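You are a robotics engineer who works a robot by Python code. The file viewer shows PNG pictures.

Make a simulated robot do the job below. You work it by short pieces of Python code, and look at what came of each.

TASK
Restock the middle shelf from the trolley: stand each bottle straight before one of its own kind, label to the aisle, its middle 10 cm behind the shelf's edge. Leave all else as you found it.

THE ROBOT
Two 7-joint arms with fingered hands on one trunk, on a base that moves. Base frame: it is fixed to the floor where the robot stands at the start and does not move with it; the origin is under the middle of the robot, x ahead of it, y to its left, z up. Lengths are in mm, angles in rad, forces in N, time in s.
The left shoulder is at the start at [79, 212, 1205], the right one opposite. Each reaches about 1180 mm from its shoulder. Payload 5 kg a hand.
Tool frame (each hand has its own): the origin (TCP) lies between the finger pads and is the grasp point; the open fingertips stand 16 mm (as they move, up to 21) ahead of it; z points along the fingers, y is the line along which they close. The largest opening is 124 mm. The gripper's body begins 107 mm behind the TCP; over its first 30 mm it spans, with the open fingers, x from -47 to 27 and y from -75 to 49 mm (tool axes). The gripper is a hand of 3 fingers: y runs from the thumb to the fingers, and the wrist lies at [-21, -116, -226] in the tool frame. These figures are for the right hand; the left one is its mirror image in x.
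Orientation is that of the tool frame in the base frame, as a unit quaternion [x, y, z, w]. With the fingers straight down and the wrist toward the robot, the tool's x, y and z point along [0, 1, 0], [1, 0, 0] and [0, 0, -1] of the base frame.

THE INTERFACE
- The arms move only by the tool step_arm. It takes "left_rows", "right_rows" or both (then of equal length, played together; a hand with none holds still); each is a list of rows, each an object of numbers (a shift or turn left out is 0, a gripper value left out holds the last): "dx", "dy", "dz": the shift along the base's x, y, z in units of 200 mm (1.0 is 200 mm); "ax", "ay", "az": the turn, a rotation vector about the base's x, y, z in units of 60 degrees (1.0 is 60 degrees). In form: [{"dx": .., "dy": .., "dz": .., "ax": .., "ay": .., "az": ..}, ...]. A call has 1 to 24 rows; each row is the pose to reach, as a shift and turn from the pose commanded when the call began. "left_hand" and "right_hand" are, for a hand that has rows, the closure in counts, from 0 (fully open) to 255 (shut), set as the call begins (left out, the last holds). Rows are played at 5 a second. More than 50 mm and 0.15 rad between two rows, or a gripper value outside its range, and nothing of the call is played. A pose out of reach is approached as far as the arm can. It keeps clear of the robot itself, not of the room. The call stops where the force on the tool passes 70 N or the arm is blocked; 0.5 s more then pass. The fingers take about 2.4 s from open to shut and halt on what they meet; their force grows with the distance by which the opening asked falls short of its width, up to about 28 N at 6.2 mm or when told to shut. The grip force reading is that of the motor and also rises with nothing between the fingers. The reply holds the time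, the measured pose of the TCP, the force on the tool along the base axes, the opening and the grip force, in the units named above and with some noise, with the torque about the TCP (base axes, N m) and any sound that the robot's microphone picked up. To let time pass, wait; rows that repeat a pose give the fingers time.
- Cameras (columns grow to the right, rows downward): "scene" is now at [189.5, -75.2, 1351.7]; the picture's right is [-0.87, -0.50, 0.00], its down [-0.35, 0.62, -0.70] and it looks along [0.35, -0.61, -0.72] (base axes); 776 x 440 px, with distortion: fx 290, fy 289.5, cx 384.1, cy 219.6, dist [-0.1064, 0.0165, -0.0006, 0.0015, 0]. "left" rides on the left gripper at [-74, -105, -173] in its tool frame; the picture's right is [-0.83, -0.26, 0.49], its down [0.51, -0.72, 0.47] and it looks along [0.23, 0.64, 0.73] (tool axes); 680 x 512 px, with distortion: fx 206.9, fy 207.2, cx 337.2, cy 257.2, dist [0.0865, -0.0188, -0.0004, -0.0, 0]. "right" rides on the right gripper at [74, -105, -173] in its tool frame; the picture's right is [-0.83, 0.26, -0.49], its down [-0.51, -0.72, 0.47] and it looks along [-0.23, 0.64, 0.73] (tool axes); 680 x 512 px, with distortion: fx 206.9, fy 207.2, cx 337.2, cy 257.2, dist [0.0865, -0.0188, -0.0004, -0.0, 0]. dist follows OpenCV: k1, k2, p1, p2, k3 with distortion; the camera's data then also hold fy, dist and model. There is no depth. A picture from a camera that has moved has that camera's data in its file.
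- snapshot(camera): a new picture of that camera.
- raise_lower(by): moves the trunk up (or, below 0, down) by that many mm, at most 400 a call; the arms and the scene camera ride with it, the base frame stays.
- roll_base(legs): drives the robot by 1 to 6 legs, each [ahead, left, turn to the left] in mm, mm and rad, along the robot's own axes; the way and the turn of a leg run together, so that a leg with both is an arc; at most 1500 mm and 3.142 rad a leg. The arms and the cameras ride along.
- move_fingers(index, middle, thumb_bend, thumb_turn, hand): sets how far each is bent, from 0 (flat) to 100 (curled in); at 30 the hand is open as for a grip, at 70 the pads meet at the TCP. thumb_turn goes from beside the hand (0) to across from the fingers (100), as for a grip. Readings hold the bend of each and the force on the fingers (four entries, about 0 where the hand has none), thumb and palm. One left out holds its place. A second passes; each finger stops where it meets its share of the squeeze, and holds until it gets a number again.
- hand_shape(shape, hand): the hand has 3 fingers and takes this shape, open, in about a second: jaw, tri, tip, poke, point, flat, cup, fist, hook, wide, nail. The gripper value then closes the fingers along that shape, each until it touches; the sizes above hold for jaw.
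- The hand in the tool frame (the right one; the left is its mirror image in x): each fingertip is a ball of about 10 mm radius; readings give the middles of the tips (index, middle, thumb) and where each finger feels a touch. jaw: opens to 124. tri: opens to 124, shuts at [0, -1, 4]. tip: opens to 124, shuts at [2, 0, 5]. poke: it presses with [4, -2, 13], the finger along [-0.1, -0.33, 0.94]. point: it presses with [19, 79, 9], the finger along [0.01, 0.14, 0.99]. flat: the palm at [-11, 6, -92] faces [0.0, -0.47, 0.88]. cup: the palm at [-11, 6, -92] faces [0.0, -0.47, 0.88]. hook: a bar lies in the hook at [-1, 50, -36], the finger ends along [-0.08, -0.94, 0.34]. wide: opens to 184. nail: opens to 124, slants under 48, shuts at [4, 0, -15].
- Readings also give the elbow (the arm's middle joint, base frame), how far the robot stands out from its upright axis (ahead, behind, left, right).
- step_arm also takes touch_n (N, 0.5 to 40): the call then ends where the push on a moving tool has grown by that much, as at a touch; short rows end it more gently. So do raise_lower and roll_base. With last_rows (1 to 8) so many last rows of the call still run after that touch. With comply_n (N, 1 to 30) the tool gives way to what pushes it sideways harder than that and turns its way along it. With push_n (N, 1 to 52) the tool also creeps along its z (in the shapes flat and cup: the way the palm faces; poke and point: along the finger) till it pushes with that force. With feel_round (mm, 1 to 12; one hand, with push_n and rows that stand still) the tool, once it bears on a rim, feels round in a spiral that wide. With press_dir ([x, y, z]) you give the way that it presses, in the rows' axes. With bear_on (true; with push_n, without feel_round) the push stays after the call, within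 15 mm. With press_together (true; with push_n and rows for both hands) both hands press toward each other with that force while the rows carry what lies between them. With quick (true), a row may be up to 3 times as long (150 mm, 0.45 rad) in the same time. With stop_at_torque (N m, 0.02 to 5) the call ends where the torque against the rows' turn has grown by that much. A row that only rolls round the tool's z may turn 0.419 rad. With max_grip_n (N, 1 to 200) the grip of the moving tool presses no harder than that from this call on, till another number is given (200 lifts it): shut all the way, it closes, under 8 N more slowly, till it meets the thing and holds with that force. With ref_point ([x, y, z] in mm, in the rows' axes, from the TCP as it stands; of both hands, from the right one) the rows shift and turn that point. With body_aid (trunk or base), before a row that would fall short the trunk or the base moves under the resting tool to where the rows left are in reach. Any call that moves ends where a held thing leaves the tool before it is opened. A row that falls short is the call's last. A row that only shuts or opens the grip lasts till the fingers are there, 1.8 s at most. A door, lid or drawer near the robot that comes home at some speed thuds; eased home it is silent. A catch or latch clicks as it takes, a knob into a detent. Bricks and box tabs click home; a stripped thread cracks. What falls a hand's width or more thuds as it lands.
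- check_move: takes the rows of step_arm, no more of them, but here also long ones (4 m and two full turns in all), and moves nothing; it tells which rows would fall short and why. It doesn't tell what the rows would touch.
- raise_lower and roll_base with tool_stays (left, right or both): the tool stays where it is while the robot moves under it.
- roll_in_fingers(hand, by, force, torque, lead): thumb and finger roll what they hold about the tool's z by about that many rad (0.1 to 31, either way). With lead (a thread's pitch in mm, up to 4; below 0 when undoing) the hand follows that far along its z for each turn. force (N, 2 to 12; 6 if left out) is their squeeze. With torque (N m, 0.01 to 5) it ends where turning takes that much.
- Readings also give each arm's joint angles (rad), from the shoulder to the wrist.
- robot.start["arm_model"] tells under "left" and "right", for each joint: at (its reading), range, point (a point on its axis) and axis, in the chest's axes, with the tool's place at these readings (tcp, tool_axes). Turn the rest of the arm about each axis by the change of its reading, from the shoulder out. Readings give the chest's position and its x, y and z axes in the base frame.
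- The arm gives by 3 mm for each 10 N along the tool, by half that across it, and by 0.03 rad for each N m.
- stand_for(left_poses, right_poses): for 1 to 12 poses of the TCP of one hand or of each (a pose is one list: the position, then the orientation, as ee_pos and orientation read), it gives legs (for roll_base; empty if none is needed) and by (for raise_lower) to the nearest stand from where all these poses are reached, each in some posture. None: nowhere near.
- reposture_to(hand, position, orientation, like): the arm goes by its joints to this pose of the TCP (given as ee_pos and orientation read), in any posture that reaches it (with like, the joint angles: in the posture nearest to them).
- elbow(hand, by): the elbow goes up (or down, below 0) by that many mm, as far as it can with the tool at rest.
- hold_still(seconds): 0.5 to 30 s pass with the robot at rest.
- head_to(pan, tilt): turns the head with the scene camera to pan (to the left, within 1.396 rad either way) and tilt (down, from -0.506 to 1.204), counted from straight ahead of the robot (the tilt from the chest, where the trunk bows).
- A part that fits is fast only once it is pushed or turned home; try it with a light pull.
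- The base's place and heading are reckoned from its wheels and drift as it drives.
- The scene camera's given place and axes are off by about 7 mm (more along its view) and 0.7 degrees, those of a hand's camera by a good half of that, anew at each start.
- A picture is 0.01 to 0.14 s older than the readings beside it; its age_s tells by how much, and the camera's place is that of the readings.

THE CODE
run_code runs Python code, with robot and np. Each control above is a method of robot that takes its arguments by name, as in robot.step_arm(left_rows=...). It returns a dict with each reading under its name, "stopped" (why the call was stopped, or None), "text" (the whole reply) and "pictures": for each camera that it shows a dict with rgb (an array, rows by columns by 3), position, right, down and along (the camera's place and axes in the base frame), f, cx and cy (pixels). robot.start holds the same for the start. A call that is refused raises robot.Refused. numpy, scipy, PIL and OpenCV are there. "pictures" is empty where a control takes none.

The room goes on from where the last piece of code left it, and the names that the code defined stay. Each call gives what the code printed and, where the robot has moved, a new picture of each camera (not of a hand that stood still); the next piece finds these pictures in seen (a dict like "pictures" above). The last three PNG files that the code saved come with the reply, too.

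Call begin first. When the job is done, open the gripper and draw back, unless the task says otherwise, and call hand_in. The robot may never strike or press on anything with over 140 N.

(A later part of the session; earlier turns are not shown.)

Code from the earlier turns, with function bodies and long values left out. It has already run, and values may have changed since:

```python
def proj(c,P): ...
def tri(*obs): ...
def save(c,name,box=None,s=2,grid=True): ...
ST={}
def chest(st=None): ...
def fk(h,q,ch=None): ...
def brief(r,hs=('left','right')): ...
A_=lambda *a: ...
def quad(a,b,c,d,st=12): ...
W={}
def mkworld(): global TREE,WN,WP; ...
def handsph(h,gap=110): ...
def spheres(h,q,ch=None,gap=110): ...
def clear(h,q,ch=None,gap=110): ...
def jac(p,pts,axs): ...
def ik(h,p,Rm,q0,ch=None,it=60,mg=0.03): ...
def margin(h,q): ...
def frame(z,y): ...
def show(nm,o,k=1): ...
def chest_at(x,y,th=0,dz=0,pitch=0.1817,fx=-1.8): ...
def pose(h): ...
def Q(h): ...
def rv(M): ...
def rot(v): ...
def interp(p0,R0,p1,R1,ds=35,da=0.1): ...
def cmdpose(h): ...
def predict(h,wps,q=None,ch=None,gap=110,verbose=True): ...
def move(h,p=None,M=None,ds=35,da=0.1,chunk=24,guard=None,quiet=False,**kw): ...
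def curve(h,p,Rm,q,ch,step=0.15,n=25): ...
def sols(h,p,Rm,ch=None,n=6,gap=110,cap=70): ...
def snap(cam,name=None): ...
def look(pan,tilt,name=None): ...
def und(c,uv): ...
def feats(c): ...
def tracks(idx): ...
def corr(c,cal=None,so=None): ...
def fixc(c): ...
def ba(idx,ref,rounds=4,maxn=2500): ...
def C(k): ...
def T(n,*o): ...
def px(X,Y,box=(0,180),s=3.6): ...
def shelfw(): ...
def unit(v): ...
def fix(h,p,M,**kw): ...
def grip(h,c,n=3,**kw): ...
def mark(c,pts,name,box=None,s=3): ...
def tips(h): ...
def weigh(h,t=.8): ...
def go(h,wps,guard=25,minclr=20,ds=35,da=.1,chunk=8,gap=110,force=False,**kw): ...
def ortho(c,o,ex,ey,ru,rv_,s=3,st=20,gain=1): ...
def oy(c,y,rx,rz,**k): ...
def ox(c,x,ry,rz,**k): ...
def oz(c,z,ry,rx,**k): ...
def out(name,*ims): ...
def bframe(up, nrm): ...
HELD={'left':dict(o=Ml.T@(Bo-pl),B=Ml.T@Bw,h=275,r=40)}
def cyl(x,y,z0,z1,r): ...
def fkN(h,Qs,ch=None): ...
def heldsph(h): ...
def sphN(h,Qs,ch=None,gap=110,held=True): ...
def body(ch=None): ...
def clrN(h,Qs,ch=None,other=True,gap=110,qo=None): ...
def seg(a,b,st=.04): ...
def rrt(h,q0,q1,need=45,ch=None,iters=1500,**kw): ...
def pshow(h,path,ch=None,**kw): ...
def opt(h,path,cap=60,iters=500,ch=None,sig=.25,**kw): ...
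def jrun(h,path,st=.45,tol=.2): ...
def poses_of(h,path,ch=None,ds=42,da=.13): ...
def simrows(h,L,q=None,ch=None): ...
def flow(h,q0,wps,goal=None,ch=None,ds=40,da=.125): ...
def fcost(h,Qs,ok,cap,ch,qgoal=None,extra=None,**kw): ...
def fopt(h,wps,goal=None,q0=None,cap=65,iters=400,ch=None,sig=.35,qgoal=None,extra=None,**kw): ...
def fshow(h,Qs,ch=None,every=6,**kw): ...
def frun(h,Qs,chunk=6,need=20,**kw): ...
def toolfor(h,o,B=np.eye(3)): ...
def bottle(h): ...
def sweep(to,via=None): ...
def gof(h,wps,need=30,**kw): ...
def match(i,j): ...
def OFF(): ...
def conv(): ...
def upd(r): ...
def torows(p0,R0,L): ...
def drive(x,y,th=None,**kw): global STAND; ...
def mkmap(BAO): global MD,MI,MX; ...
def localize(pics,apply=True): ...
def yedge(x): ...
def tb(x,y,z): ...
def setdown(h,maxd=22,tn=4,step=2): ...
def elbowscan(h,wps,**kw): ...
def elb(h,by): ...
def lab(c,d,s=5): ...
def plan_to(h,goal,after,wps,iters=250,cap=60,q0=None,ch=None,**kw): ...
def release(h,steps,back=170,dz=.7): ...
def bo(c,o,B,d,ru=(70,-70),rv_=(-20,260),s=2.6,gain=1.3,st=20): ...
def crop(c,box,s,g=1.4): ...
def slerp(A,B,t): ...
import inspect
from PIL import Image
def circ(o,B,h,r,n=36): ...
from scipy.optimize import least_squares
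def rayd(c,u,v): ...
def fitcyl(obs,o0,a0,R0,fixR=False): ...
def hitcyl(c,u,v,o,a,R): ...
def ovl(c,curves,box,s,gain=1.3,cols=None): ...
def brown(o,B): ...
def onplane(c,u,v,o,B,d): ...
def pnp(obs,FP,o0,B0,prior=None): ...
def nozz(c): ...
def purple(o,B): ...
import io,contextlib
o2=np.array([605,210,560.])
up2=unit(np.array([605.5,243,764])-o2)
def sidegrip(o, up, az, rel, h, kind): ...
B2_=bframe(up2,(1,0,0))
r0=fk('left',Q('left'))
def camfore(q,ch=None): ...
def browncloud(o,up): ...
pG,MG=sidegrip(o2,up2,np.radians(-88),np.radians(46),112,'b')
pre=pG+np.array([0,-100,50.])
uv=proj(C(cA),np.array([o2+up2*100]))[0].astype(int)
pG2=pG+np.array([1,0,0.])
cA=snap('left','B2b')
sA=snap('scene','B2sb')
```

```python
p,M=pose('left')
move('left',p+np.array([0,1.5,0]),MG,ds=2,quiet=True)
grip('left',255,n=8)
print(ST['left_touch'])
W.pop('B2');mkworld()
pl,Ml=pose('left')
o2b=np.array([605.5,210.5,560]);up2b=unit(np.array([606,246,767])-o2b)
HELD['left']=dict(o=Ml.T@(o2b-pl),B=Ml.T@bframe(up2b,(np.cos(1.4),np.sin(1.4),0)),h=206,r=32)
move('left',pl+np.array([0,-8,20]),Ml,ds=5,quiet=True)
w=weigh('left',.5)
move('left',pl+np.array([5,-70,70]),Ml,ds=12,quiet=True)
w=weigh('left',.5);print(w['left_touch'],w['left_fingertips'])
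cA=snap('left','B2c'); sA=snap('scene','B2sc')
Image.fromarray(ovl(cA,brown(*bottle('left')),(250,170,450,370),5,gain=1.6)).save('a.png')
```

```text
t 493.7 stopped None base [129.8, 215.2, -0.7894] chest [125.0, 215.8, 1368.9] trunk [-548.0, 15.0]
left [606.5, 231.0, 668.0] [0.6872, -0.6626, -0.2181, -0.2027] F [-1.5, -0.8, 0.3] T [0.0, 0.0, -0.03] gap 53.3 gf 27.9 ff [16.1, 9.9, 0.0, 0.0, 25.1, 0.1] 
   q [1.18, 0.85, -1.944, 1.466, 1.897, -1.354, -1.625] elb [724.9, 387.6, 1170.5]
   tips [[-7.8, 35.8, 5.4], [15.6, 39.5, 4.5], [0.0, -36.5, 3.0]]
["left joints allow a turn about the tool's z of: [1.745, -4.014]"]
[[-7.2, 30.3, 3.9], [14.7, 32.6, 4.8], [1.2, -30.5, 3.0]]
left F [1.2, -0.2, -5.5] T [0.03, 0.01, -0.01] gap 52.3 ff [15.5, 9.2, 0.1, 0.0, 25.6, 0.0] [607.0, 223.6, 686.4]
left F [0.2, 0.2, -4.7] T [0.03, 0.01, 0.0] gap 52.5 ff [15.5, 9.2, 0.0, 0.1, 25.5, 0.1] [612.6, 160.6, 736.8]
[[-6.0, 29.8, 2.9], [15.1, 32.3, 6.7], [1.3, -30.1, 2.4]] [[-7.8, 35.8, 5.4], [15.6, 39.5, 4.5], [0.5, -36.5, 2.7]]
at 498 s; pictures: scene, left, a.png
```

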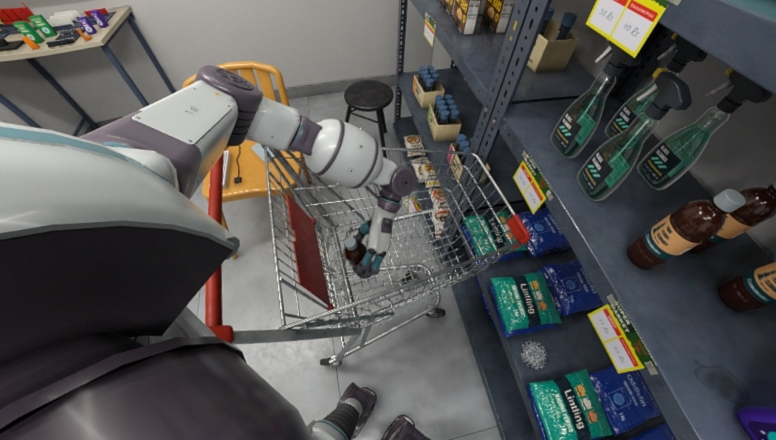

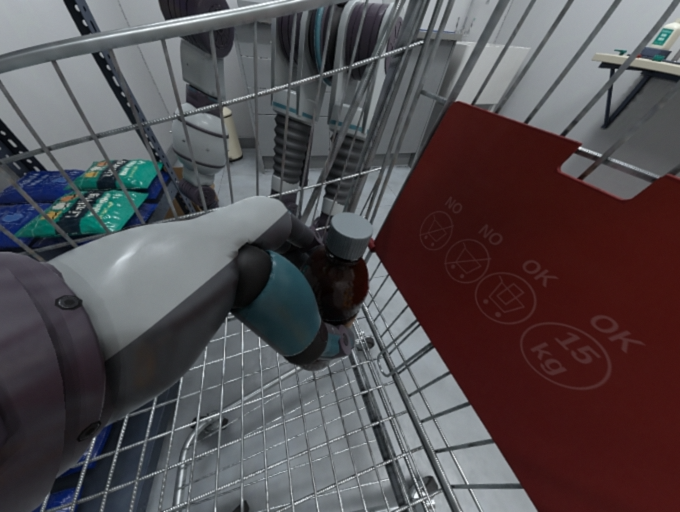

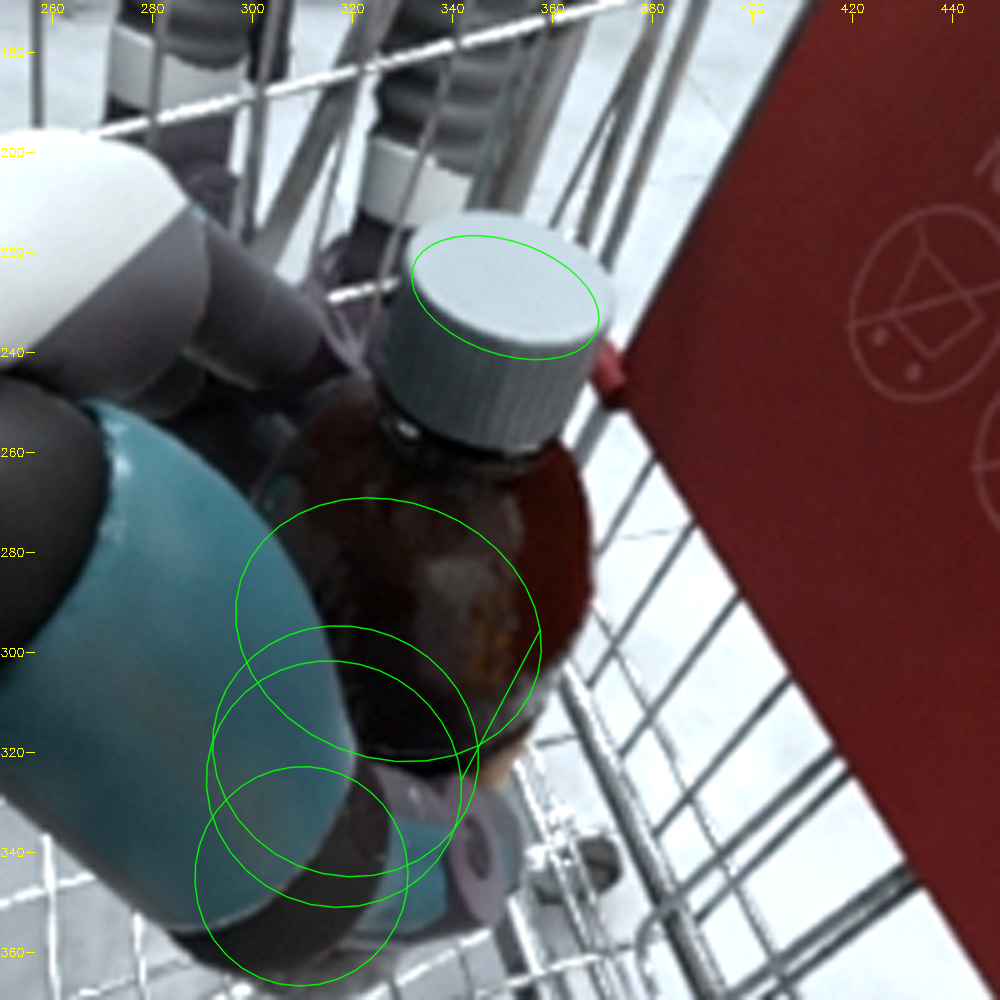

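```python
def heldaz(base,az):
    # left tool pose: bottle upright at base, hand's back pointing to azimuth az
    H=HELD['left']; M0=H['B'].T  # tool axes in bottle frame
    a0=np.arctan2(-M0[1,2],-M0[0,2])
    B=rot([0,0,az-a0]); return toolfor('left',np.array(base,float),B)
for sgn in (-1,1):
    q=Q('left');print('dir',sgn)
    wp=[((640,100,760),-88),((640,40,950),-88)]+[((640-i*60,40-i*40,1000+i*10),-88+sgn*i*30) for i in range(1,7)]+[((220,-300,1040),-88+sgn*170),((220,-380,1024),-88+sgn*170)]
    for b,az in wp:
        g=heldaz(b,np.radians(az)); q,okk=ik('left',g[0],g[1],q)
        print(b,az,q.round(2),okk,np.round(camfore(q)),clrN('left',np.array([q]),gap=55).round(), np.array(fk('left',q)[2])[3].round())
```

```text
dir -1
(640, 100, 760) -88 [ 1.44  0.76 -1.87  1.51  2.07 -1.72 -1.35] True [ 31. 105.] [110.] [ 751.  314. 1242.]
(640, 40, 950) -88 [ 1.66  0.76 -1.78  1.61  2.27 -1.89 -1.15] True [ 15. 108.] [120.] [ 765.  300. 1324.]
(580, 0, 1010) -118 [ 1.88  0.53 -1.94  1.75  2.28 -1.97 -1.34] True [  8. 109.] [46.] [ 741.  192. 1404.]
(520, -40, 1020) -148 [ 2.    0.27 -2.04  1.87  2.18 -1.97 -1.58] True [ 32. 105.] [56.] [ 681.   90. 1462.]
(460, -80, 1030) -178 [ 2.07  0.06 -2.03  2.    2.01 -1.97 -1.8 ] True [52. 96.] [64.] [ 611.   20. 1501.]
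(400, -120, 1040) -208 [ 2.13 -0.08 -1.98  2.14  1.77 -1.97 -2.04] True [72. 83.] [85.] [ 552.  -19. 1526.]
(340, -160, 1050) -238 [ 2.18 -0.14 -1.93  2.28  1.46 -1.93 -2.32] True [91. 61.] [78.] [ 519.  -30. 1547.]
(280, -200, 1060) -268 [ 2.24 -0.13 -1.93  2.39  1.1  -1.76 -2.65] True [107.  25.] [59.] [ 517.  -17. 1575.]
(220, -300, 1040) -258 [ 2.17 -0.34 -1.9   2.01  1.22 -1.8  -2.68] True [107.  24.] [26.] [ 436.  -76. 1533.]
(220, -380, 1024) -258 [ 2.07 -0.37 -1.92  1.79  1.11 -1.78 -2.85] True [109.   7.] [1.] [ 435.  -92. 1486.]
dir 1
(640, 100, 760) -88 [ 1.44  0.76 -1.87  1.51  2.07 -1.72 -1.35] True [ 31. 105.] [110.] [ 751.  314. 1242.]
(640, 40, 950) -88 [ 1.66  0.76 -1.78  1.61  2.27 -1.89 -1.15] True [ 15. 108.] [120.] [ 765.  300. 1324.]
(580, 0, 1010) -58 [ 1.71  0.88 -1.71  1.72  2.47 -1.56 -0.76] True [66. 87.] [157.] [ 768.  353. 1344.]
(520, -40, 1020) -28 [ 1.72  1.01 -1.72  1.95  2.45 -1.07 -0.39] True [103.  35.] [138.] [ 764.  418. 1349.]
(460, -80, 1030) 2 [ 1.88  1.08 -1.92  2.25  2.07 -0.49  0.29] True [109.   0.] [146.] [ 757.  454. 1386.]
(400, -120, 1040) 32 [ 1.73  0.98 -1.76  2.48  0.72 -0.68  1.91] False [109.   0.] [150.] [ 765.  404. 1352.]
(340, -160, 1050) 62 [ 1.74  0.46 -1.71  2.48  0.55 -1.54  2.65] False [109.   0.] [86.] [ 729.  159. 1353.]
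(280, -200, 1060) 92 [ 1.69  0.19 -1.64  2.41  0.65 -1.98  2.97] False [109.   0.] [80.] [ 661.   48. 1331.]
(220, -300, 1040) 82 [ 1.68 -0.07 -1.69  2.17  0.58 -1.98  2.97] False [109.   0.] [27.] [ 573.  -35. 1324.]
(220, -380, 1024) 82 [ 1.67 -0.13 -1.71  1.96  0.55 -1.87  2.92] True [109.   0.] [12.] [ 546.  -53. 1322.]
at 498 s; pictures: none, as the robot has not moved
```

```python
for st_ in [None,(10,235,-.79)]:
    chP=None if st_ is None else chest_at(*st_)
    for az in (20,35,50,65,80,95):
        g=heldaz((234,-404,1016),np.radians(az))
        q,okk=ik('left',g[0],g[1],np.array([1.5,-.1,-1.6,1.96,0.3,-1.6,2.6]),chP)
        print(st_,az,q.round(2),okk,np.round(camfore(q,chP)),clear('left',q,chP,gap=100), np.array(fk('left',q,chP)[2])[3].round())
```

```text
None 20 [ 1.72  0.23 -1.74  1.9   0.77 -0.64  1.93] True [109.   0.] (np.float64(-12.212486744782566), 'hand-B1') [ 674.   63. 1344.]
None 35 [ 1.61  0.2  -1.64  1.98  0.55 -0.99  2.17] True [109.   0.] (np.float64(-7.266249305822672), 'hand-B1') [ 662.   55. 1294.]
None 50 [ 1.55  0.12 -1.61  2.01  0.43 -1.31  2.37] True [109.   0.] (np.float64(-6.347114644254212), 'hand-B1') [ 635.   31. 1269.]
None 65 [ 1.52  0.02 -1.6   1.99  0.38 -1.61  2.54] True [109.   0.] (np.float64(2.615431490084241), 'hand-B1') [ 597.   -1. 1252.]
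None 80 [ 1.48 -0.09 -1.59  1.92  0.35 -1.87  2.68] True [109.   0.] (np.float64(11.020946679262345), 'cam-up') [ 551.  -32. 1237.]
None 95 [ 1.62 -0.2  -1.68  1.8   0.57 -1.98  2.97] False [109.   0.] (np.float64(8.276189291050791), 'cam-up') [ 516.  -69. 1301.]
(10, 235, -0.79) 20 [ 1.85  0.31 -1.89  1.76  1.03 -0.38  1.71] True [109.   0.] (np.float64(-12.216172334244394), 'hand-B1') [ 582.  122. 1401.]
(10, 235, -0.79) 35 [ 1.66  0.34 -1.67  1.87  0.68 -0.77  2.02] True [109.   0.] (np.float64(-7.210193467361151), 'hand-B1') [ 586.  131. 1321.]
(10, 235, -0.79) 50 [ 1.58  0.29 -1.6   1.93  0.5  -1.1   2.25] True [109.   0.] (np.float64(-6.131651678211638), 'hand-B1') [ 570.  114. 1286.]
(10, 235, -0.79) 65 [ 1.54  0.2  -1.58  1.94  0.41 -1.4   2.44] True [109.   0.] (np.float64(2.6446256828333574), 'hand-B1') [ 543.   82. 1268.]
(10, 235, -0.79) 80 [ 1.51  0.09 -1.56  1.9   0.37 -1.69  2.59] True [109.   0.] (np.float64(10.886755772549943), 'cam-up') [ 506.   46. 1253.]
(10, 235, -0.79) 95 [ 1.48 -0.02 -1.54  1.81  0.35 -1.93  2.72] True [109.   0.] (np.float64(9.440416377418433), 'cam-up') [ 463.   12. 1238.]
at 498 s; pictures: none, as the robot has not moved
```

```python
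def heldaz2(base,az,tilt=0):
    H=HELD['left']; M0=H['B'].T
    a0=np.arctan2(-M0[1,2],-M0[0,2])
    ax=np.array([np.sin(az),-np.cos(az),0])  # tilt>0: hand steeper
    B=rot(ax*tilt)@rot([0,0,az-a0]); return toolfor('left',np.array(base,float),B)
g=heldaz2((640,100,700),-1.5,.2);print(g[1][:,2],pose('left')[1][:,2],bottle('left')[0])
wp=[((630,110,690),-80,12),((640,70,770),-60,12),((650,20,850),-40,10),((650,-40,930),-18,8),((630,-110,990),5,4),((570,-165,1030),28,0),((470,-200,1040),45,0)]
q=Q('left');poses=[]
for b,az,tl in wp:
    g=heldaz2(b,np.radians(az),np.radians(tl)); q,okk=ik('left',g[0],g[1],q);poses.append(g)
    print(b,az,q.round(2),okk,np.round(camfore(q)),clrN('left',np.array([q]),gap=55).round(), np.array(fk('left',q)[2])[3].round())
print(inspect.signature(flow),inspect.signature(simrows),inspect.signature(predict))
```

```text
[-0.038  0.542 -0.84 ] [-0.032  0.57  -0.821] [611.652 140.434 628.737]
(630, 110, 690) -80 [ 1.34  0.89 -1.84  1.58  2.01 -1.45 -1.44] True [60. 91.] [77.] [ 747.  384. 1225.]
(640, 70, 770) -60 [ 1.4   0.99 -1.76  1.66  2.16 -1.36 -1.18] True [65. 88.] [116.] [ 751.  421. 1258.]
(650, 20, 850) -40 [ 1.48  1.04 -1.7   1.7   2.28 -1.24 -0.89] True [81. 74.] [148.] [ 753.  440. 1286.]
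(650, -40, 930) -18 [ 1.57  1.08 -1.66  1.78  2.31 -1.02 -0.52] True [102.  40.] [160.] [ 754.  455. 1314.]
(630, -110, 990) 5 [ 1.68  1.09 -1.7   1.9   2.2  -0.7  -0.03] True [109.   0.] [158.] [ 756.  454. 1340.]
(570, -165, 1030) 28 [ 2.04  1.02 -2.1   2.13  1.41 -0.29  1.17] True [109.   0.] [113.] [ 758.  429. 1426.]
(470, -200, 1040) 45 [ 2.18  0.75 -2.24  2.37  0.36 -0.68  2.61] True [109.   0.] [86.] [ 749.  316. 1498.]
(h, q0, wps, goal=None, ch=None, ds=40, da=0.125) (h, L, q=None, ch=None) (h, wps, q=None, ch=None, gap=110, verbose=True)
at 498 s; pictures: none, as the robot has not moved
```

```python
ok=gof('left',poses[:3],need=30,ds=22,gap=55)
print(camfore(Q('left')))
gC=heldaz2((450,-205,1040),np.radians(50),0)
qC,okk=ik('left',gC[0],gC[1],np.array([1.65,.55,-1.72,2.37,.5,-1.0,2.3]));print(qC,okk)
Qs=plan_to('left',[gC],[],[np.array([1.66,1.09,-1.68,1.9,2.15,-.8,-.1]),np.array([1.72,.92,-1.75,2.1,1.3,-.65,1.2]),qC],iters=120,gap=55)
def tilts(Qs):
    for q in Qs[::3]:
        p_,M_=fk('left',q)[:2]; B=M_@HELD['left']['B']; print(int(np.degrees(np.arccos(B[2,2]))),int(camfore(q)[0]),end=' | ')
tilts(Qs)
```

```text
plan ok True clr 74 margin 0.56 q [ 1.48  1.04 -1.7   1.7   2.28 -1.24 -0.89] elb [ 754.  439. 1287.]
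t 501.9 stopped None base [129.7, 215.3, -0.7894] chest [125.1, 215.8, 1369.0] trunk [-548.0, 15.0]
left [634.8, 35.8, 956.0] [0.8974, -0.3264, -0.2787, -0.1018] F [-0.5, -0.6, -4.8] T [0.03, 0.04, -0.03] gap 52.0 gf 28.3 ff [15.8, 9.4, 0.0, 0.0, 26.0, 0.0] 
   q [1.477, 1.038, -1.703, 1.695, 2.286, -1.236, -0.892] elb [753.3, 437.9, 1283.4]
   clr 131 hand-near
(np.float64(80.64386662160327), np.float64(73.83906855302571))
[ 1.705  0.816 -1.716  2.406  0.51  -1.01   2.285] True
t 10 cost 4.2 ok True
0 clr 131 [ 1.48  1.04 -1.7   1.7   2.29 -1.24 -0.89] tcp [635.  35. 957.] elb [ 755.  439. 1287.]
4 clr 109 [ 1.59  1.06 -1.84  1.83  1.81 -1.14 -0.59] tcp [681.  68. 911.] elb [ 757.  445. 1313.]
8 clr 86 [ 1.63  1.06 -1.89  1.92  1.51 -1.08 -0.2 ] tcp [692.  54. 908.] elb [ 759.  443. 1323.]
12 clr 128 [ 1.64  1.03 -1.86  1.98  1.39 -1.03  0.28] tcp [657.   9. 922.] elb [ 761.  429. 1323.]
16 clr 130 [ 1.62  1.   -1.82  2.05  1.27 -0.99  0.76] tcp [621. -40. 942.] elb [ 763.  417. 1319.]
20 clr 99 [ 1.59  0.98 -1.75  2.11  1.14 -0.96  1.24] tcp [585. -91. 971.] elb [ 763.  407. 1310.]
24 clr 83 [ 1.57  0.9  -1.65  2.25  0.83 -1.02  1.72] tcp [ 529. -160. 1047.] elb [ 765.  372. 1304.]
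28 clr 81 [ 1.5   0.82 -1.5   2.41  0.54 -1.08  2.14] tcp [ 448. -206. 1150.] elb [ 762.  335. 1280.]
min clr 69 at 6 minmargin 0.11 maxstep 0.12
9 80 | 26 92 | 44 102 | 45 108 | 45 109 | 41 109 | 36 109 | 29 109 | 19 109 | 3 109 |
at 502 s; pictures: scene, left
```

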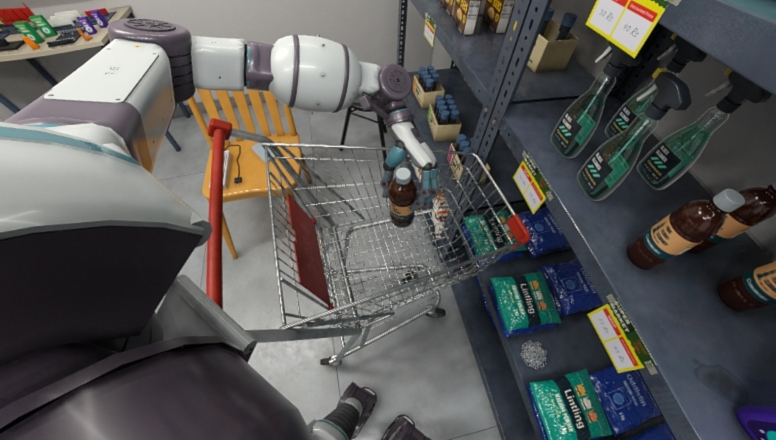

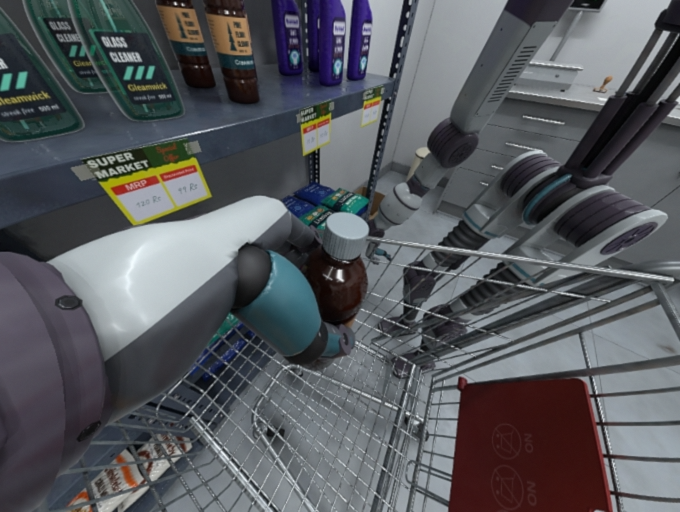

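```python
sA=snap('scene','B2sd'); ob2,Bb2=bottle('left')
i1=ovl(sA,brown(ob2,Bb2),(370,155,440,235),10,gain=1.3)
ok=frun('left',Qs,need=25,gap=55)
look(0.1,0.65)
cA=snap('left','B2e'); sB=snap('scene','B2se')
ob_,Bb_=bottle('left')
uv=proj(C(sB),np.array([ob_+[0,0,100]]))[0].astype(int)
i2=ovl(sB,brown(ob_,Bb_),(uv[0]-45,uv[1]-55,uv[0]+45,uv[1]+45),8,gain=1.3)
Image.fromarray(np.hstack([i1,i2])).save('a.png')
Image.fromarray(ovl(cA,brown(ob_,Bb_),(250,170,450,370),4,gain=1.6)).save('b.png')
print(ST['left_fingertips'],ST['left_touch'])
```

```text
t 511.0 stopped None base [129.8, 215.3, -0.7894] chest [125.1, 215.5, 1370.2] trunk [-548.0, 15.0]
left [446.5, -208.2, 1150.7] [0.8392, 0.3919, -0.3417, 0.1593] F [-0.2, 0.3, -4.2] T [-0.01, 0.04, -0.01] gap 51.9 gf 28.3 ff [15.2, 10.7, 0.0, 0.0, 25.8, 0.0] 
   q [1.499, 0.813, -1.489, 2.407, 0.543, -1.098, 2.135] elb [759.4, 332.1, 1277.9]
   clr [82.] dq [-0.   -0.01  0.01  0.    0.   -0.01 -0.  ]
[[-7.8, 35.8, 5.4], [15.6, 39.5, 4.5], [0.0, -36.5, 2.7]] [[-5.4, 30.0, 3.0], [15.7, 31.4, 4.3], [1.2, -29.5, 3.1]]
at 512 s; pictures: scene, left, a.png, b.png
```

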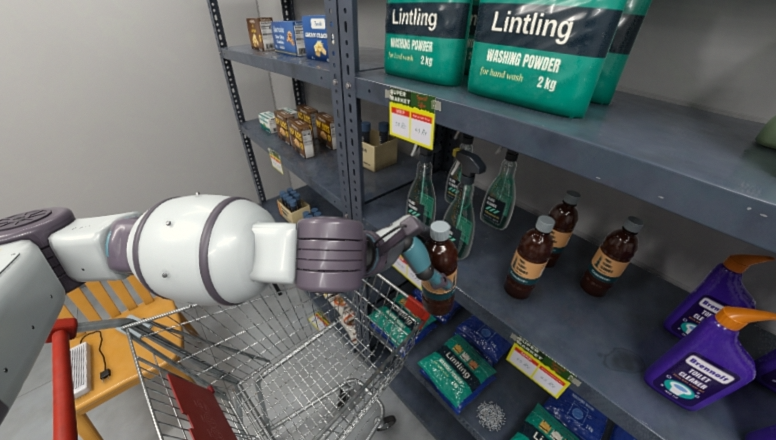

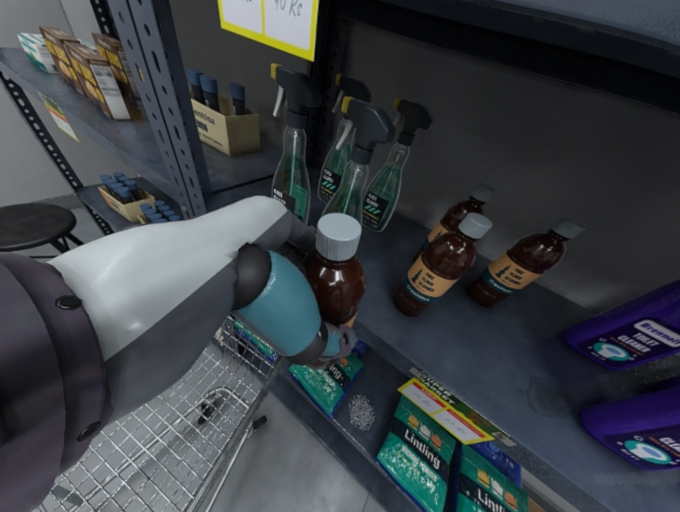

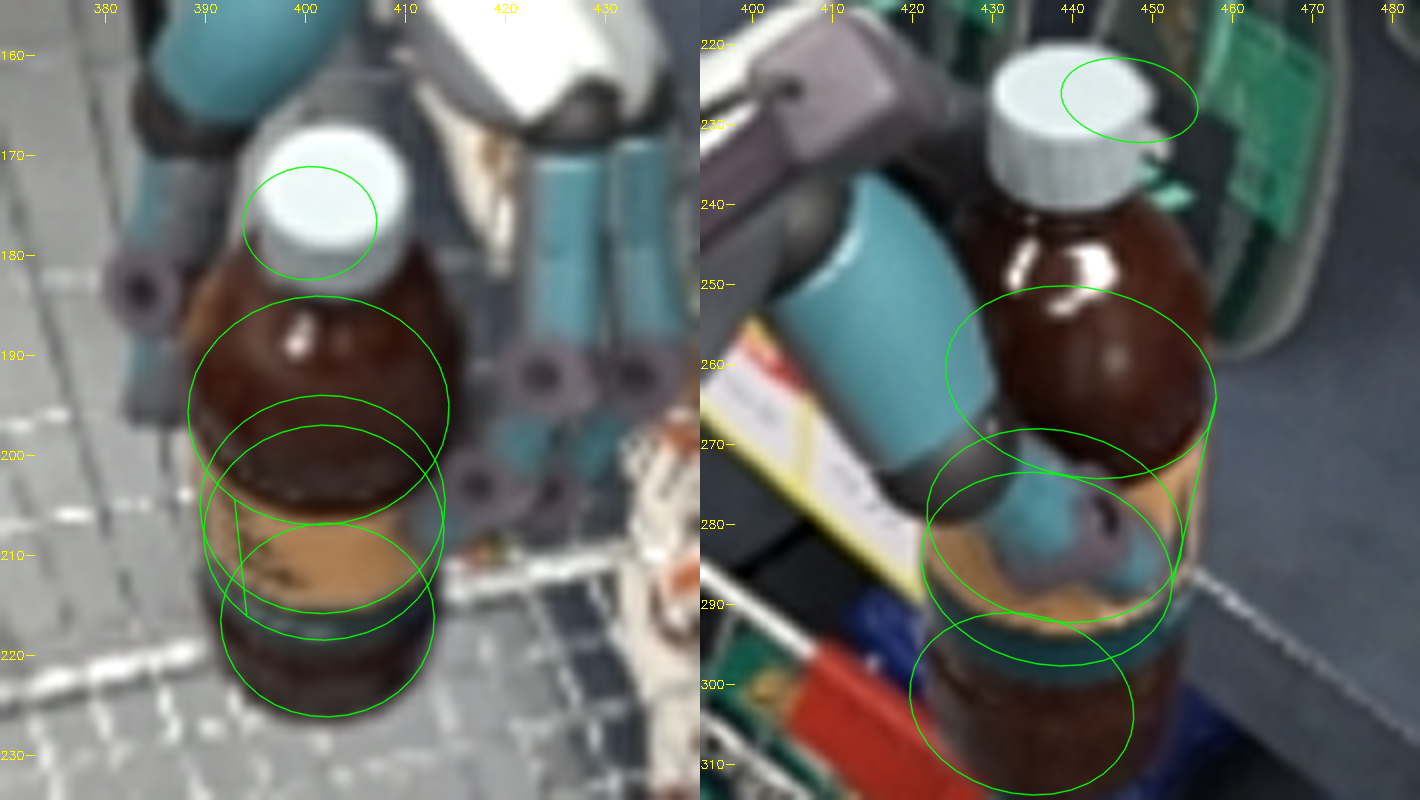

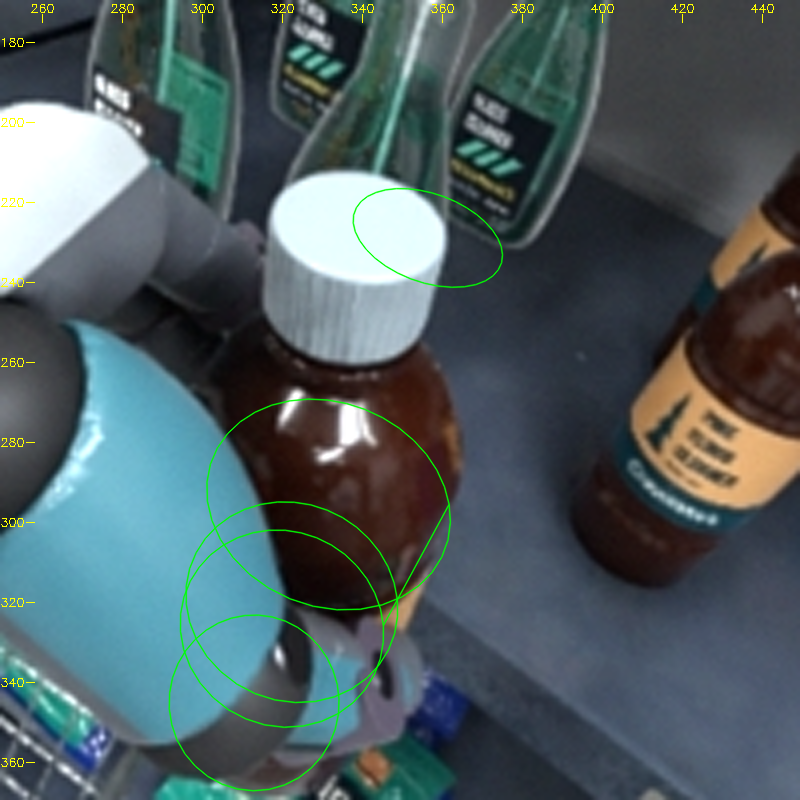

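```python
def fitbrown(caps,sil,o0,B0,Rr=32.3,Hh=206,extra=None):
    rays=[rayd(c,u,v) for c,u,v in sil]
    def ff(x):
        o_=o0+x[:3];B_=rot(B0[:,0]*x[3]/100+B0[:,1]*x[4]/100)@B0;a_=B_[:,2]
        res=[]
        for c,u,v in caps: res+=list(proj(C(c),np.array([o_+a_*Hh]))[0]-[u,v])
        for p_,d_ in rays:
            n=unit(np.cross(d_,a_));res.append((abs((p_-o_)@n)-Rr)*.6)
        if extra: res+=list(extra(o_,B_))
        return np.array(res)
    s=least_squares(ff,np.zeros(5));x=s.x
    return o0+x[:3],rot(B0[:,0]*x[3]/100+B0[:,1]*x[4]/100)@B0,s.fun
def tipres(o_,B_,w=.5):
    d=[np.linalg.norm((B_.T@(t-o_))[:2]) for t in tips('left')]
    return [w*(d[2]-(d[0]+d[1])/2),w*.5*(d[0]-d[1])]
o3,B3,res=fitbrown([(cA,339,226),(sB,440,226)],[(sB,421.3,290),(sB,422.5,303),(sB,457.5,258),(sB,455.3,287),(sB,453.3,300)],ob_,Bb_,extra=tipres)
print(res.round(1),o3,B3[:,2],[(B3.T@(t-o3)).round(1) for t in tips('left')])
pl,Ml=pose('left')
HELD['left'].update(o=Ml.T@(o3-pl),B=Ml.T@B3)
print(HELD['left'])
Image.fromarray(np.hstack([ovl(sB,brown(o3,B3),(uv[0]-45,uv[1]-55,uv[0]+45,uv[1]+55),7,gain=1.3)])).save('a.png')
chP=chest_at(-70,235,-.79)
for az in (25,35,45):
  for b in [(200,-250,1030),(200,-355,1022),(200,-355,1010)]:
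    g=heldaz(b,np.radians(az))
    q,okk=ik('left',g[0],g[1],np.array([1.5,.3,-1.55,1.96,0.6,-1.0,2.2]),chP)
    print(az,b,q.round(2),okk,clear('left',q,chP,gap=100), np.array(fk('left',q,chP)[2])[3].round())
print(sweep((-70,235,-.79)))
```

```text
[ 0.2 -0.  -0.4  0.1  0.4 -0.7  0.3  0.3 -0.8  0.1 -0.4] [ 440.029 -210.8   1037.345] [0.096 0.045 0.994] [array([-36.6,   6.6, 115.9]), array([-36.9, -12.7, 102.2]), array([ 35.5,  14.2, 110. ])]
{'o': array([74.832, -3.676, 85.641]), 'B': array([[ 0.137, -0.768, -0.626],
       [-0.977, -0.21 ,  0.044],
       [-0.165,  0.605, -0.779]]), 'h': 206, 'r': 32}
25 (200, -250, 1030) [ 1.72  0.66 -1.69  2.16  0.89 -0.67  1.65] True (np.float64(98.31850014828223), 'hand-B1') [ 562.  273. 1350.]
25 (200, -355, 1022) [ 1.74  0.47 -1.72  1.9   0.98 -0.6   1.57] True (np.float64(43.79311337487104), 'hand-B1') [ 535.  185. 1356.]
25 (200, -355, 1010) [ 1.73  0.46 -1.72  1.89  0.95 -0.59  1.58] True (np.float64(43.667131658691645), 'hand-B1') [ 534.  185. 1349.]
35 (200, -250, 1030) [ 1.66  0.64 -1.63  2.23  0.7  -0.87  1.88] True (np.float64(105.55168644394577), 'hand-B1') [ 559.  266. 1325.]
35 (200, -355, 1022) [ 1.67  0.46 -1.64  1.96  0.76 -0.8   1.82] True (np.float64(41.54291505708861), 'hand-B1') [ 532.  183. 1326.]
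35 (200, -355, 1010) [ 1.65  0.46 -1.64  1.96  0.74 -0.8   1.83] True (np.float64(41.779040462094926), 'hand-B1') [ 532.  183. 1318.]
45 (200, -250, 1030) [ 1.62  0.6  -1.6   2.27  0.58 -1.08  2.07] True (np.float64(110.50625680086635), 'hand-B1') [ 553.  249. 1310.]
45 (200, -355, 1022) [ 1.63  0.43 -1.6   2.01  0.62 -1.    2.02] True (np.float64(41.830689067145244), 'hand-B1') [ 525.  171. 1310.]
45 (200, -355, 1010) [ 1.61  0.43 -1.61  2.01  0.6  -1.    2.02] True (np.float64(42.086208652098094), 'hand-B1') [ 524.  171. 1302.]
sweep clr left,right,body [77. 69. 80.]
68.51138375819585
at 512 s; pictures: a.png
```

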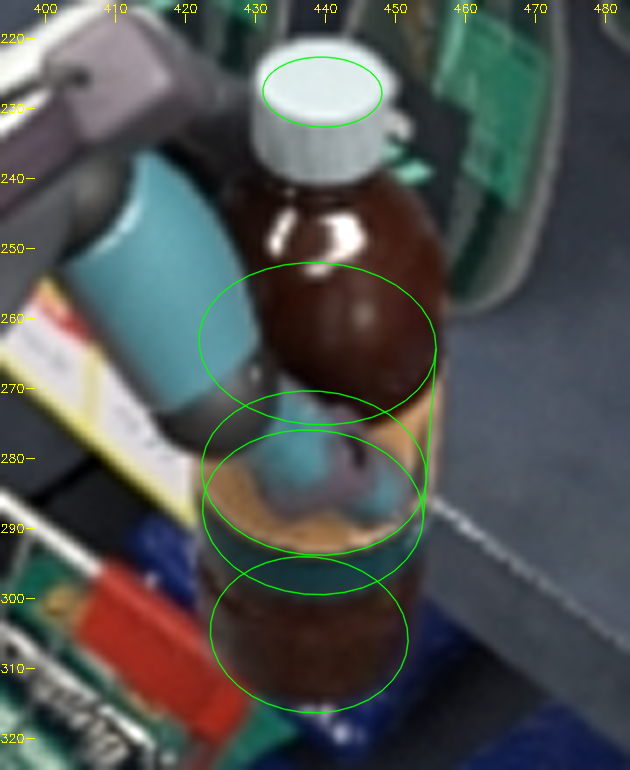

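```python
drive(-70,235)
look(-0.3,0.6); lb=snap('scene','L3b')
look(0.1,0.65); la=snap('scene','L3a')
localize([la,lb])
g=heldaz((200,-260,1035),np.radians(30))
ok=gof('left',[g],need=12,ds=20,gap=55)
fix('left',*g)
look(-0.15,0.62)
cA=snap('left','B2f'); sB=snap('scene','B2sf')
ob_,Bb_=bottle('left')
uv=proj(C(sB),np.array([ob_+[0,0,100]]))[0].astype(int)
i2=ovl(sB,brown(ob_,Bb_),(uv[0]-40,uv[1]-55,uv[0]+40,uv[1]+55),8,gain=1.3)
Image.fromarray(i2).save('a.png')
Image.fromarray(ovl(cA,brown(ob_,Bb_),(270,180,420,380),4,gain=1.6)).save('b.png')
```

```text
t 514.5 stopped None base [-75.1, 230.7, -0.7964] chest [-77.1, 234.9, 1368.7] trunk [-548.0, 15.0]
loc [ 9.5 -0.7 30.9] was [ 8.3 -1.  30.6] inl 480 of 814 med 0.33
plan ok True clr 36 margin 0.11 q [ 1.64  0.65 -1.58  2.17  0.82 -0.8   1.7 ] elb [ 555.  267. 1317.]
t 518.6 stopped None base [-74.0, 231.0, -0.7961] chest [-75.1, 236.0, 1368.6] trunk [-548.0, 15.0]
left [197.2, -259.5, 1150.7] [0.9188, 0.2122, -0.3185, 0.0969] F [0.2, 0.1, -4.5] T [-0.01, 0.04, 0.03] gap 52.3 gf 28.1 ff [14.9, 10.7, 0.0, 0.1, 25.9, 0.0] 
   q [1.641, 0.649, -1.585, 2.176, 0.829, -0.805, 1.702] elb [553.6, 266.2, 1319.7]
   clr 94 hand-B1
at 521 s; pictures: scene, right, left, a.png, b.png
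```

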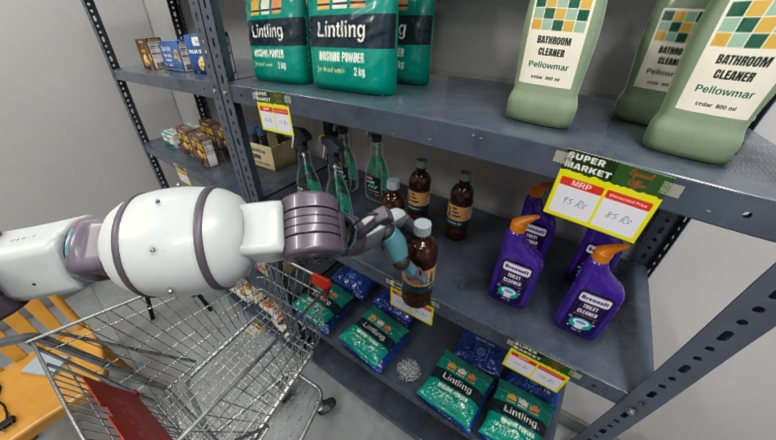

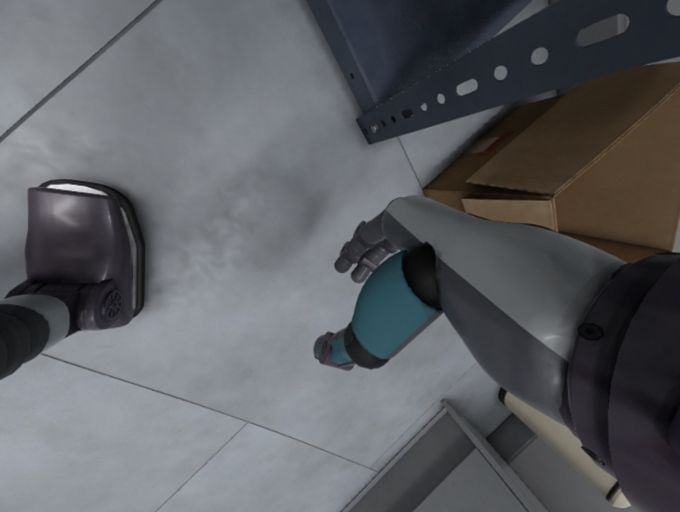

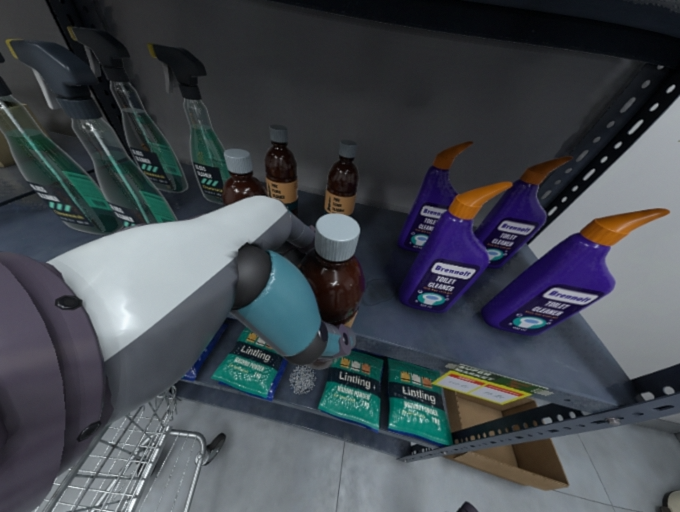

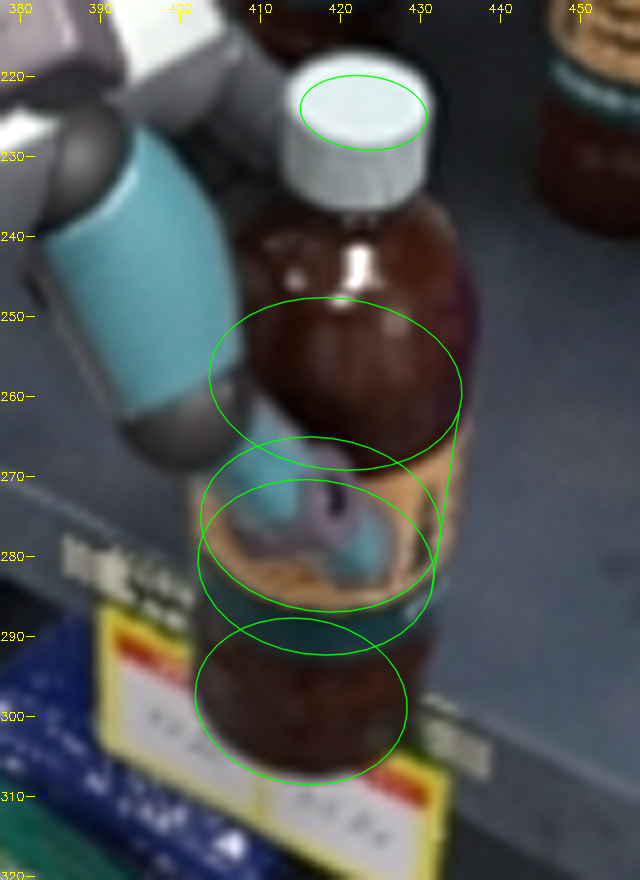

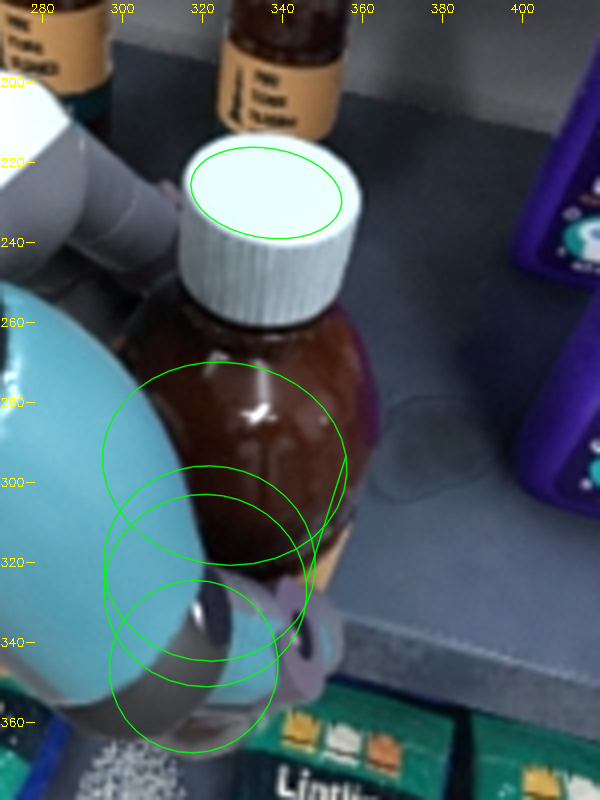

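```python
g=heldaz((200,-362,1024),np.radians(28))
ok=gof('left',[heldaz((200,-310,1032),np.radians(29)),g],need=8,ds=15,gap=55)
fix('left',*g)
r=setdown('left',tn=3.5)
w=weigh('left',.5)
cA=snap('left','B2g'); sB=snap('scene','B2sg')
ob_,Bb_=bottle('left')
uv=proj(C(sB),np.array([ob_+[0,0,100]]))[0].astype(int)
i2=ovl(sB,brown(ob_,Bb_),(uv[0]-40,uv[1]-55,uv[0]+40,uv[1]+55),8,gain=1.3)
Image.fromarray(i2).save('a.png')
```

```text
plan ok True clr 11 margin 0.34 q [ 1.66  0.47 -1.61  1.91  0.92 -0.71  1.58] elb [ 530.  185. 1320.]
t 523.2 stopped None base [-74.0, 230.9, -0.7961] chest [-75.6, 235.9, 1368.9] trunk [-548.0, 15.0]
left [194.0, -363.8, 1136.0] [0.9228, 0.1962, -0.3185, 0.0919] F [0.8, -0.5, -5.1] T [-0.02, 0.0, 0.02] gap 52.0 gf 27.7 ff [14.8, 10.8, 0.0, 0.0, 25.6, 0.1] 
   q [1.651, 0.464, -1.607, 1.902, 0.916, -0.712, 1.583] elb [530.6, 182.6, 1320.9]
   clr 44 hand-B1
stopped: stopped in row 11 (left hand): the force on the tool changed by as much as was asked; the commanded pose now lies on the row's line, as far along as the tool got
left F [0.0, -1.5, -1.1] T [-0.01, -0.01, -0.03] gap 52.4 ff [15.3, 11.2, 0.0, 0.0, 25.8, 0.0] [194.1, -363.2, 1119.2]
base [ 199.2 -362.6 1005.5] tilt [-0.003 -0.001  1.795]
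left F [-0.1, -0.7, -2.1] T [0.0, 0.01, 0.02] gap 52.4 ff [16.4, 11.0, 0.1, 0.1, 27.0, 0.0] [194.1, -363.2, 1119.1]
at 528 s; pictures: scene, left, a.png
```

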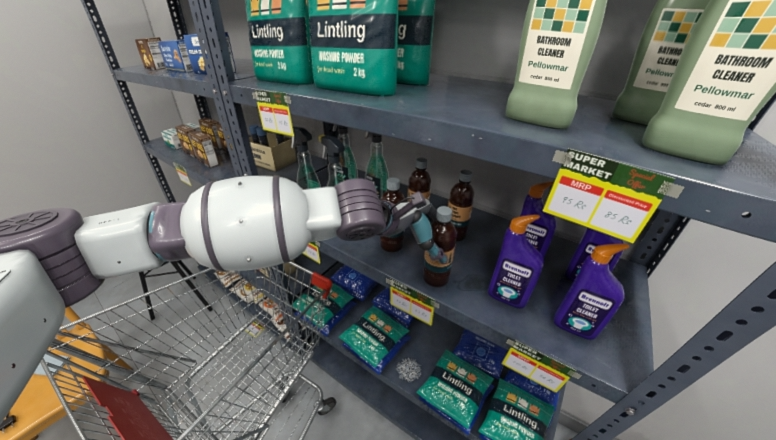

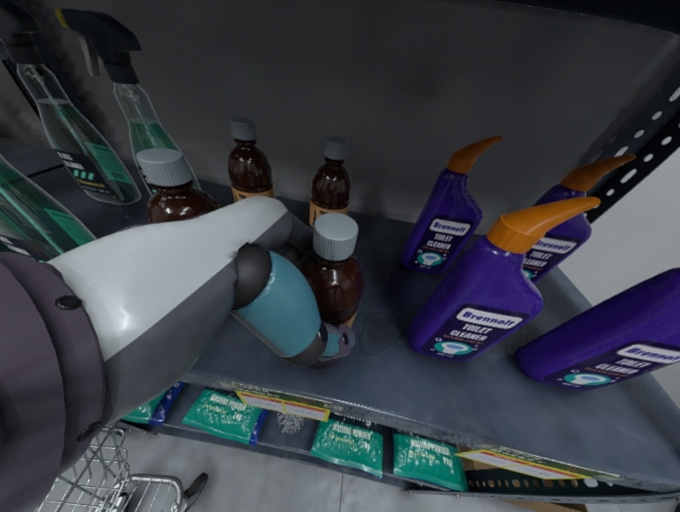

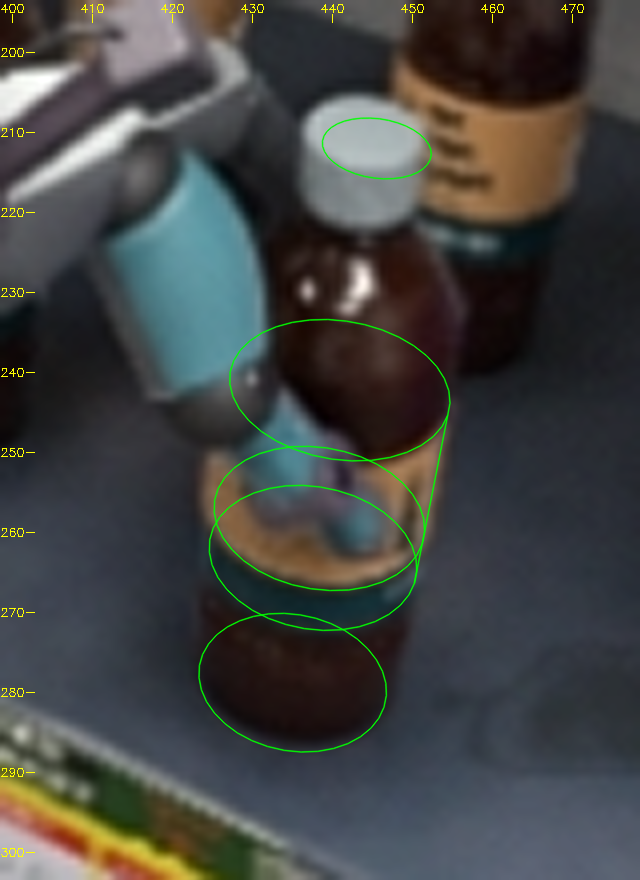

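```python
def openup(cs=(138,128,115,90,50)):
    for cnt in cs:
        with contextlib.redirect_stdout(io.StringIO()): grip('left',cnt,n=3)
        print(cnt,ST['left_finger_gap'],ST['left_finger forces'][:5],ST['left_force'])
p,M=pose('left')
move('left',p+np.array([0,0,-.7]),M,ds=1,quiet=True)
openup()
HELD.pop('left',None)
cA=snap('left','B2h'); sB=snap('scene','B2sh')
def capc(c,guess,rad=30):
    # centroid of the bright cap top near the predicted place
    uv=proj(C(c),np.array([guess]))[0]; im=c['rgb'].astype(float).mean(2)
    x0,y0=int(uv[0]-rad),int(uv[1]-rad); sub=im[y0:y0+2*rad,x0:x0+2*rad]
    return uv,sub
o4=np.array([ob_[0]+1,ob_[1],1010.]);B4=bframe((0,0,1),Bb_[:,1]*[1,1,0])
uv=proj(C(sB),np.array([o4+[0,0,100]]))[0].astype(int)
Image.fromarray(ovl(sB,brown(o4,B4),(uv[0]-40,uv[1]-55,uv[0]+40,uv[1]+55),8,gain=1.3)).save('a.png')
Image.fromarray(ovl(cA,brown(o4,B4),(270,180,420,380),4,gain=1.6)).save('b.png')
q=Q('left')
for az,pit in [(28,52),(45,45),(60,40),(75,35),(85,35),(95,35)]:
    p_,M_=sidegrip(o4,np.array([0,0,1.]),np.radians(az),np.radians(pit),110,'b')
    q,okk=ik('left',p_,M_,q)
    print(az,pit,q.round(2),okk,clear('left',q,gap=98),np.round(camfore(q)))
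```

```text
138 57.6 [3.2, 1.7, 0.1, 0.1, 4.1] [0.0, -0.5, -0.2]
128 61.1 [0.5, 0.2, 0.0, 0.0, 0.0] [-0.6, -1.1, -1.5]
115 67.3 [0.1, 0.3, 0.0, 0.0, 0.1] [0.8, -0.7, -1.3]
90 77.9 [0.0, 0.0, 0.0, 0.0, 0.0] [-0.6, -0.5, 0.0]
50 99.1 [0.1, 0.1, 0.0, 0.0, 0.0] [0.5, 0.5, -0.4]
28 52 [ 1.63  0.46 -1.6   1.9   0.91 -0.76  1.62] True (np.float64(35.50885541615496), 'hand-B1') [109.   0.]
45 45 [ 1.51  0.46 -1.53  2.    0.56 -0.97  2.06] True (np.float64(34.15949637827227), 'hand-B1') [109.   0.]
60 40 [ 1.41  0.41 -1.49  2.06  0.32 -1.23  2.33] True (np.float64(46.96343224281746), 'hand-B1') [109.   0.]
75 35 [ 1.34  0.32 -1.48  2.07  0.12 -1.5   2.54] True (np.float64(55.1759419434845), 'hand-B1') [109.   0.]
85 35 [ 1.32  0.23 -1.48  2.04  0.07 -1.7   2.61] True (np.float64(62.2010206558474), 'hand-B1') [109.   0.]
95 35 [ 1.3   0.15 -1.47  1.99  0.03 -1.89  2.68] True (np.float64(40.32912364863316), 'cam-up') [109.   0.]
at 534 s; pictures: scene, left, a.png, b.png
```

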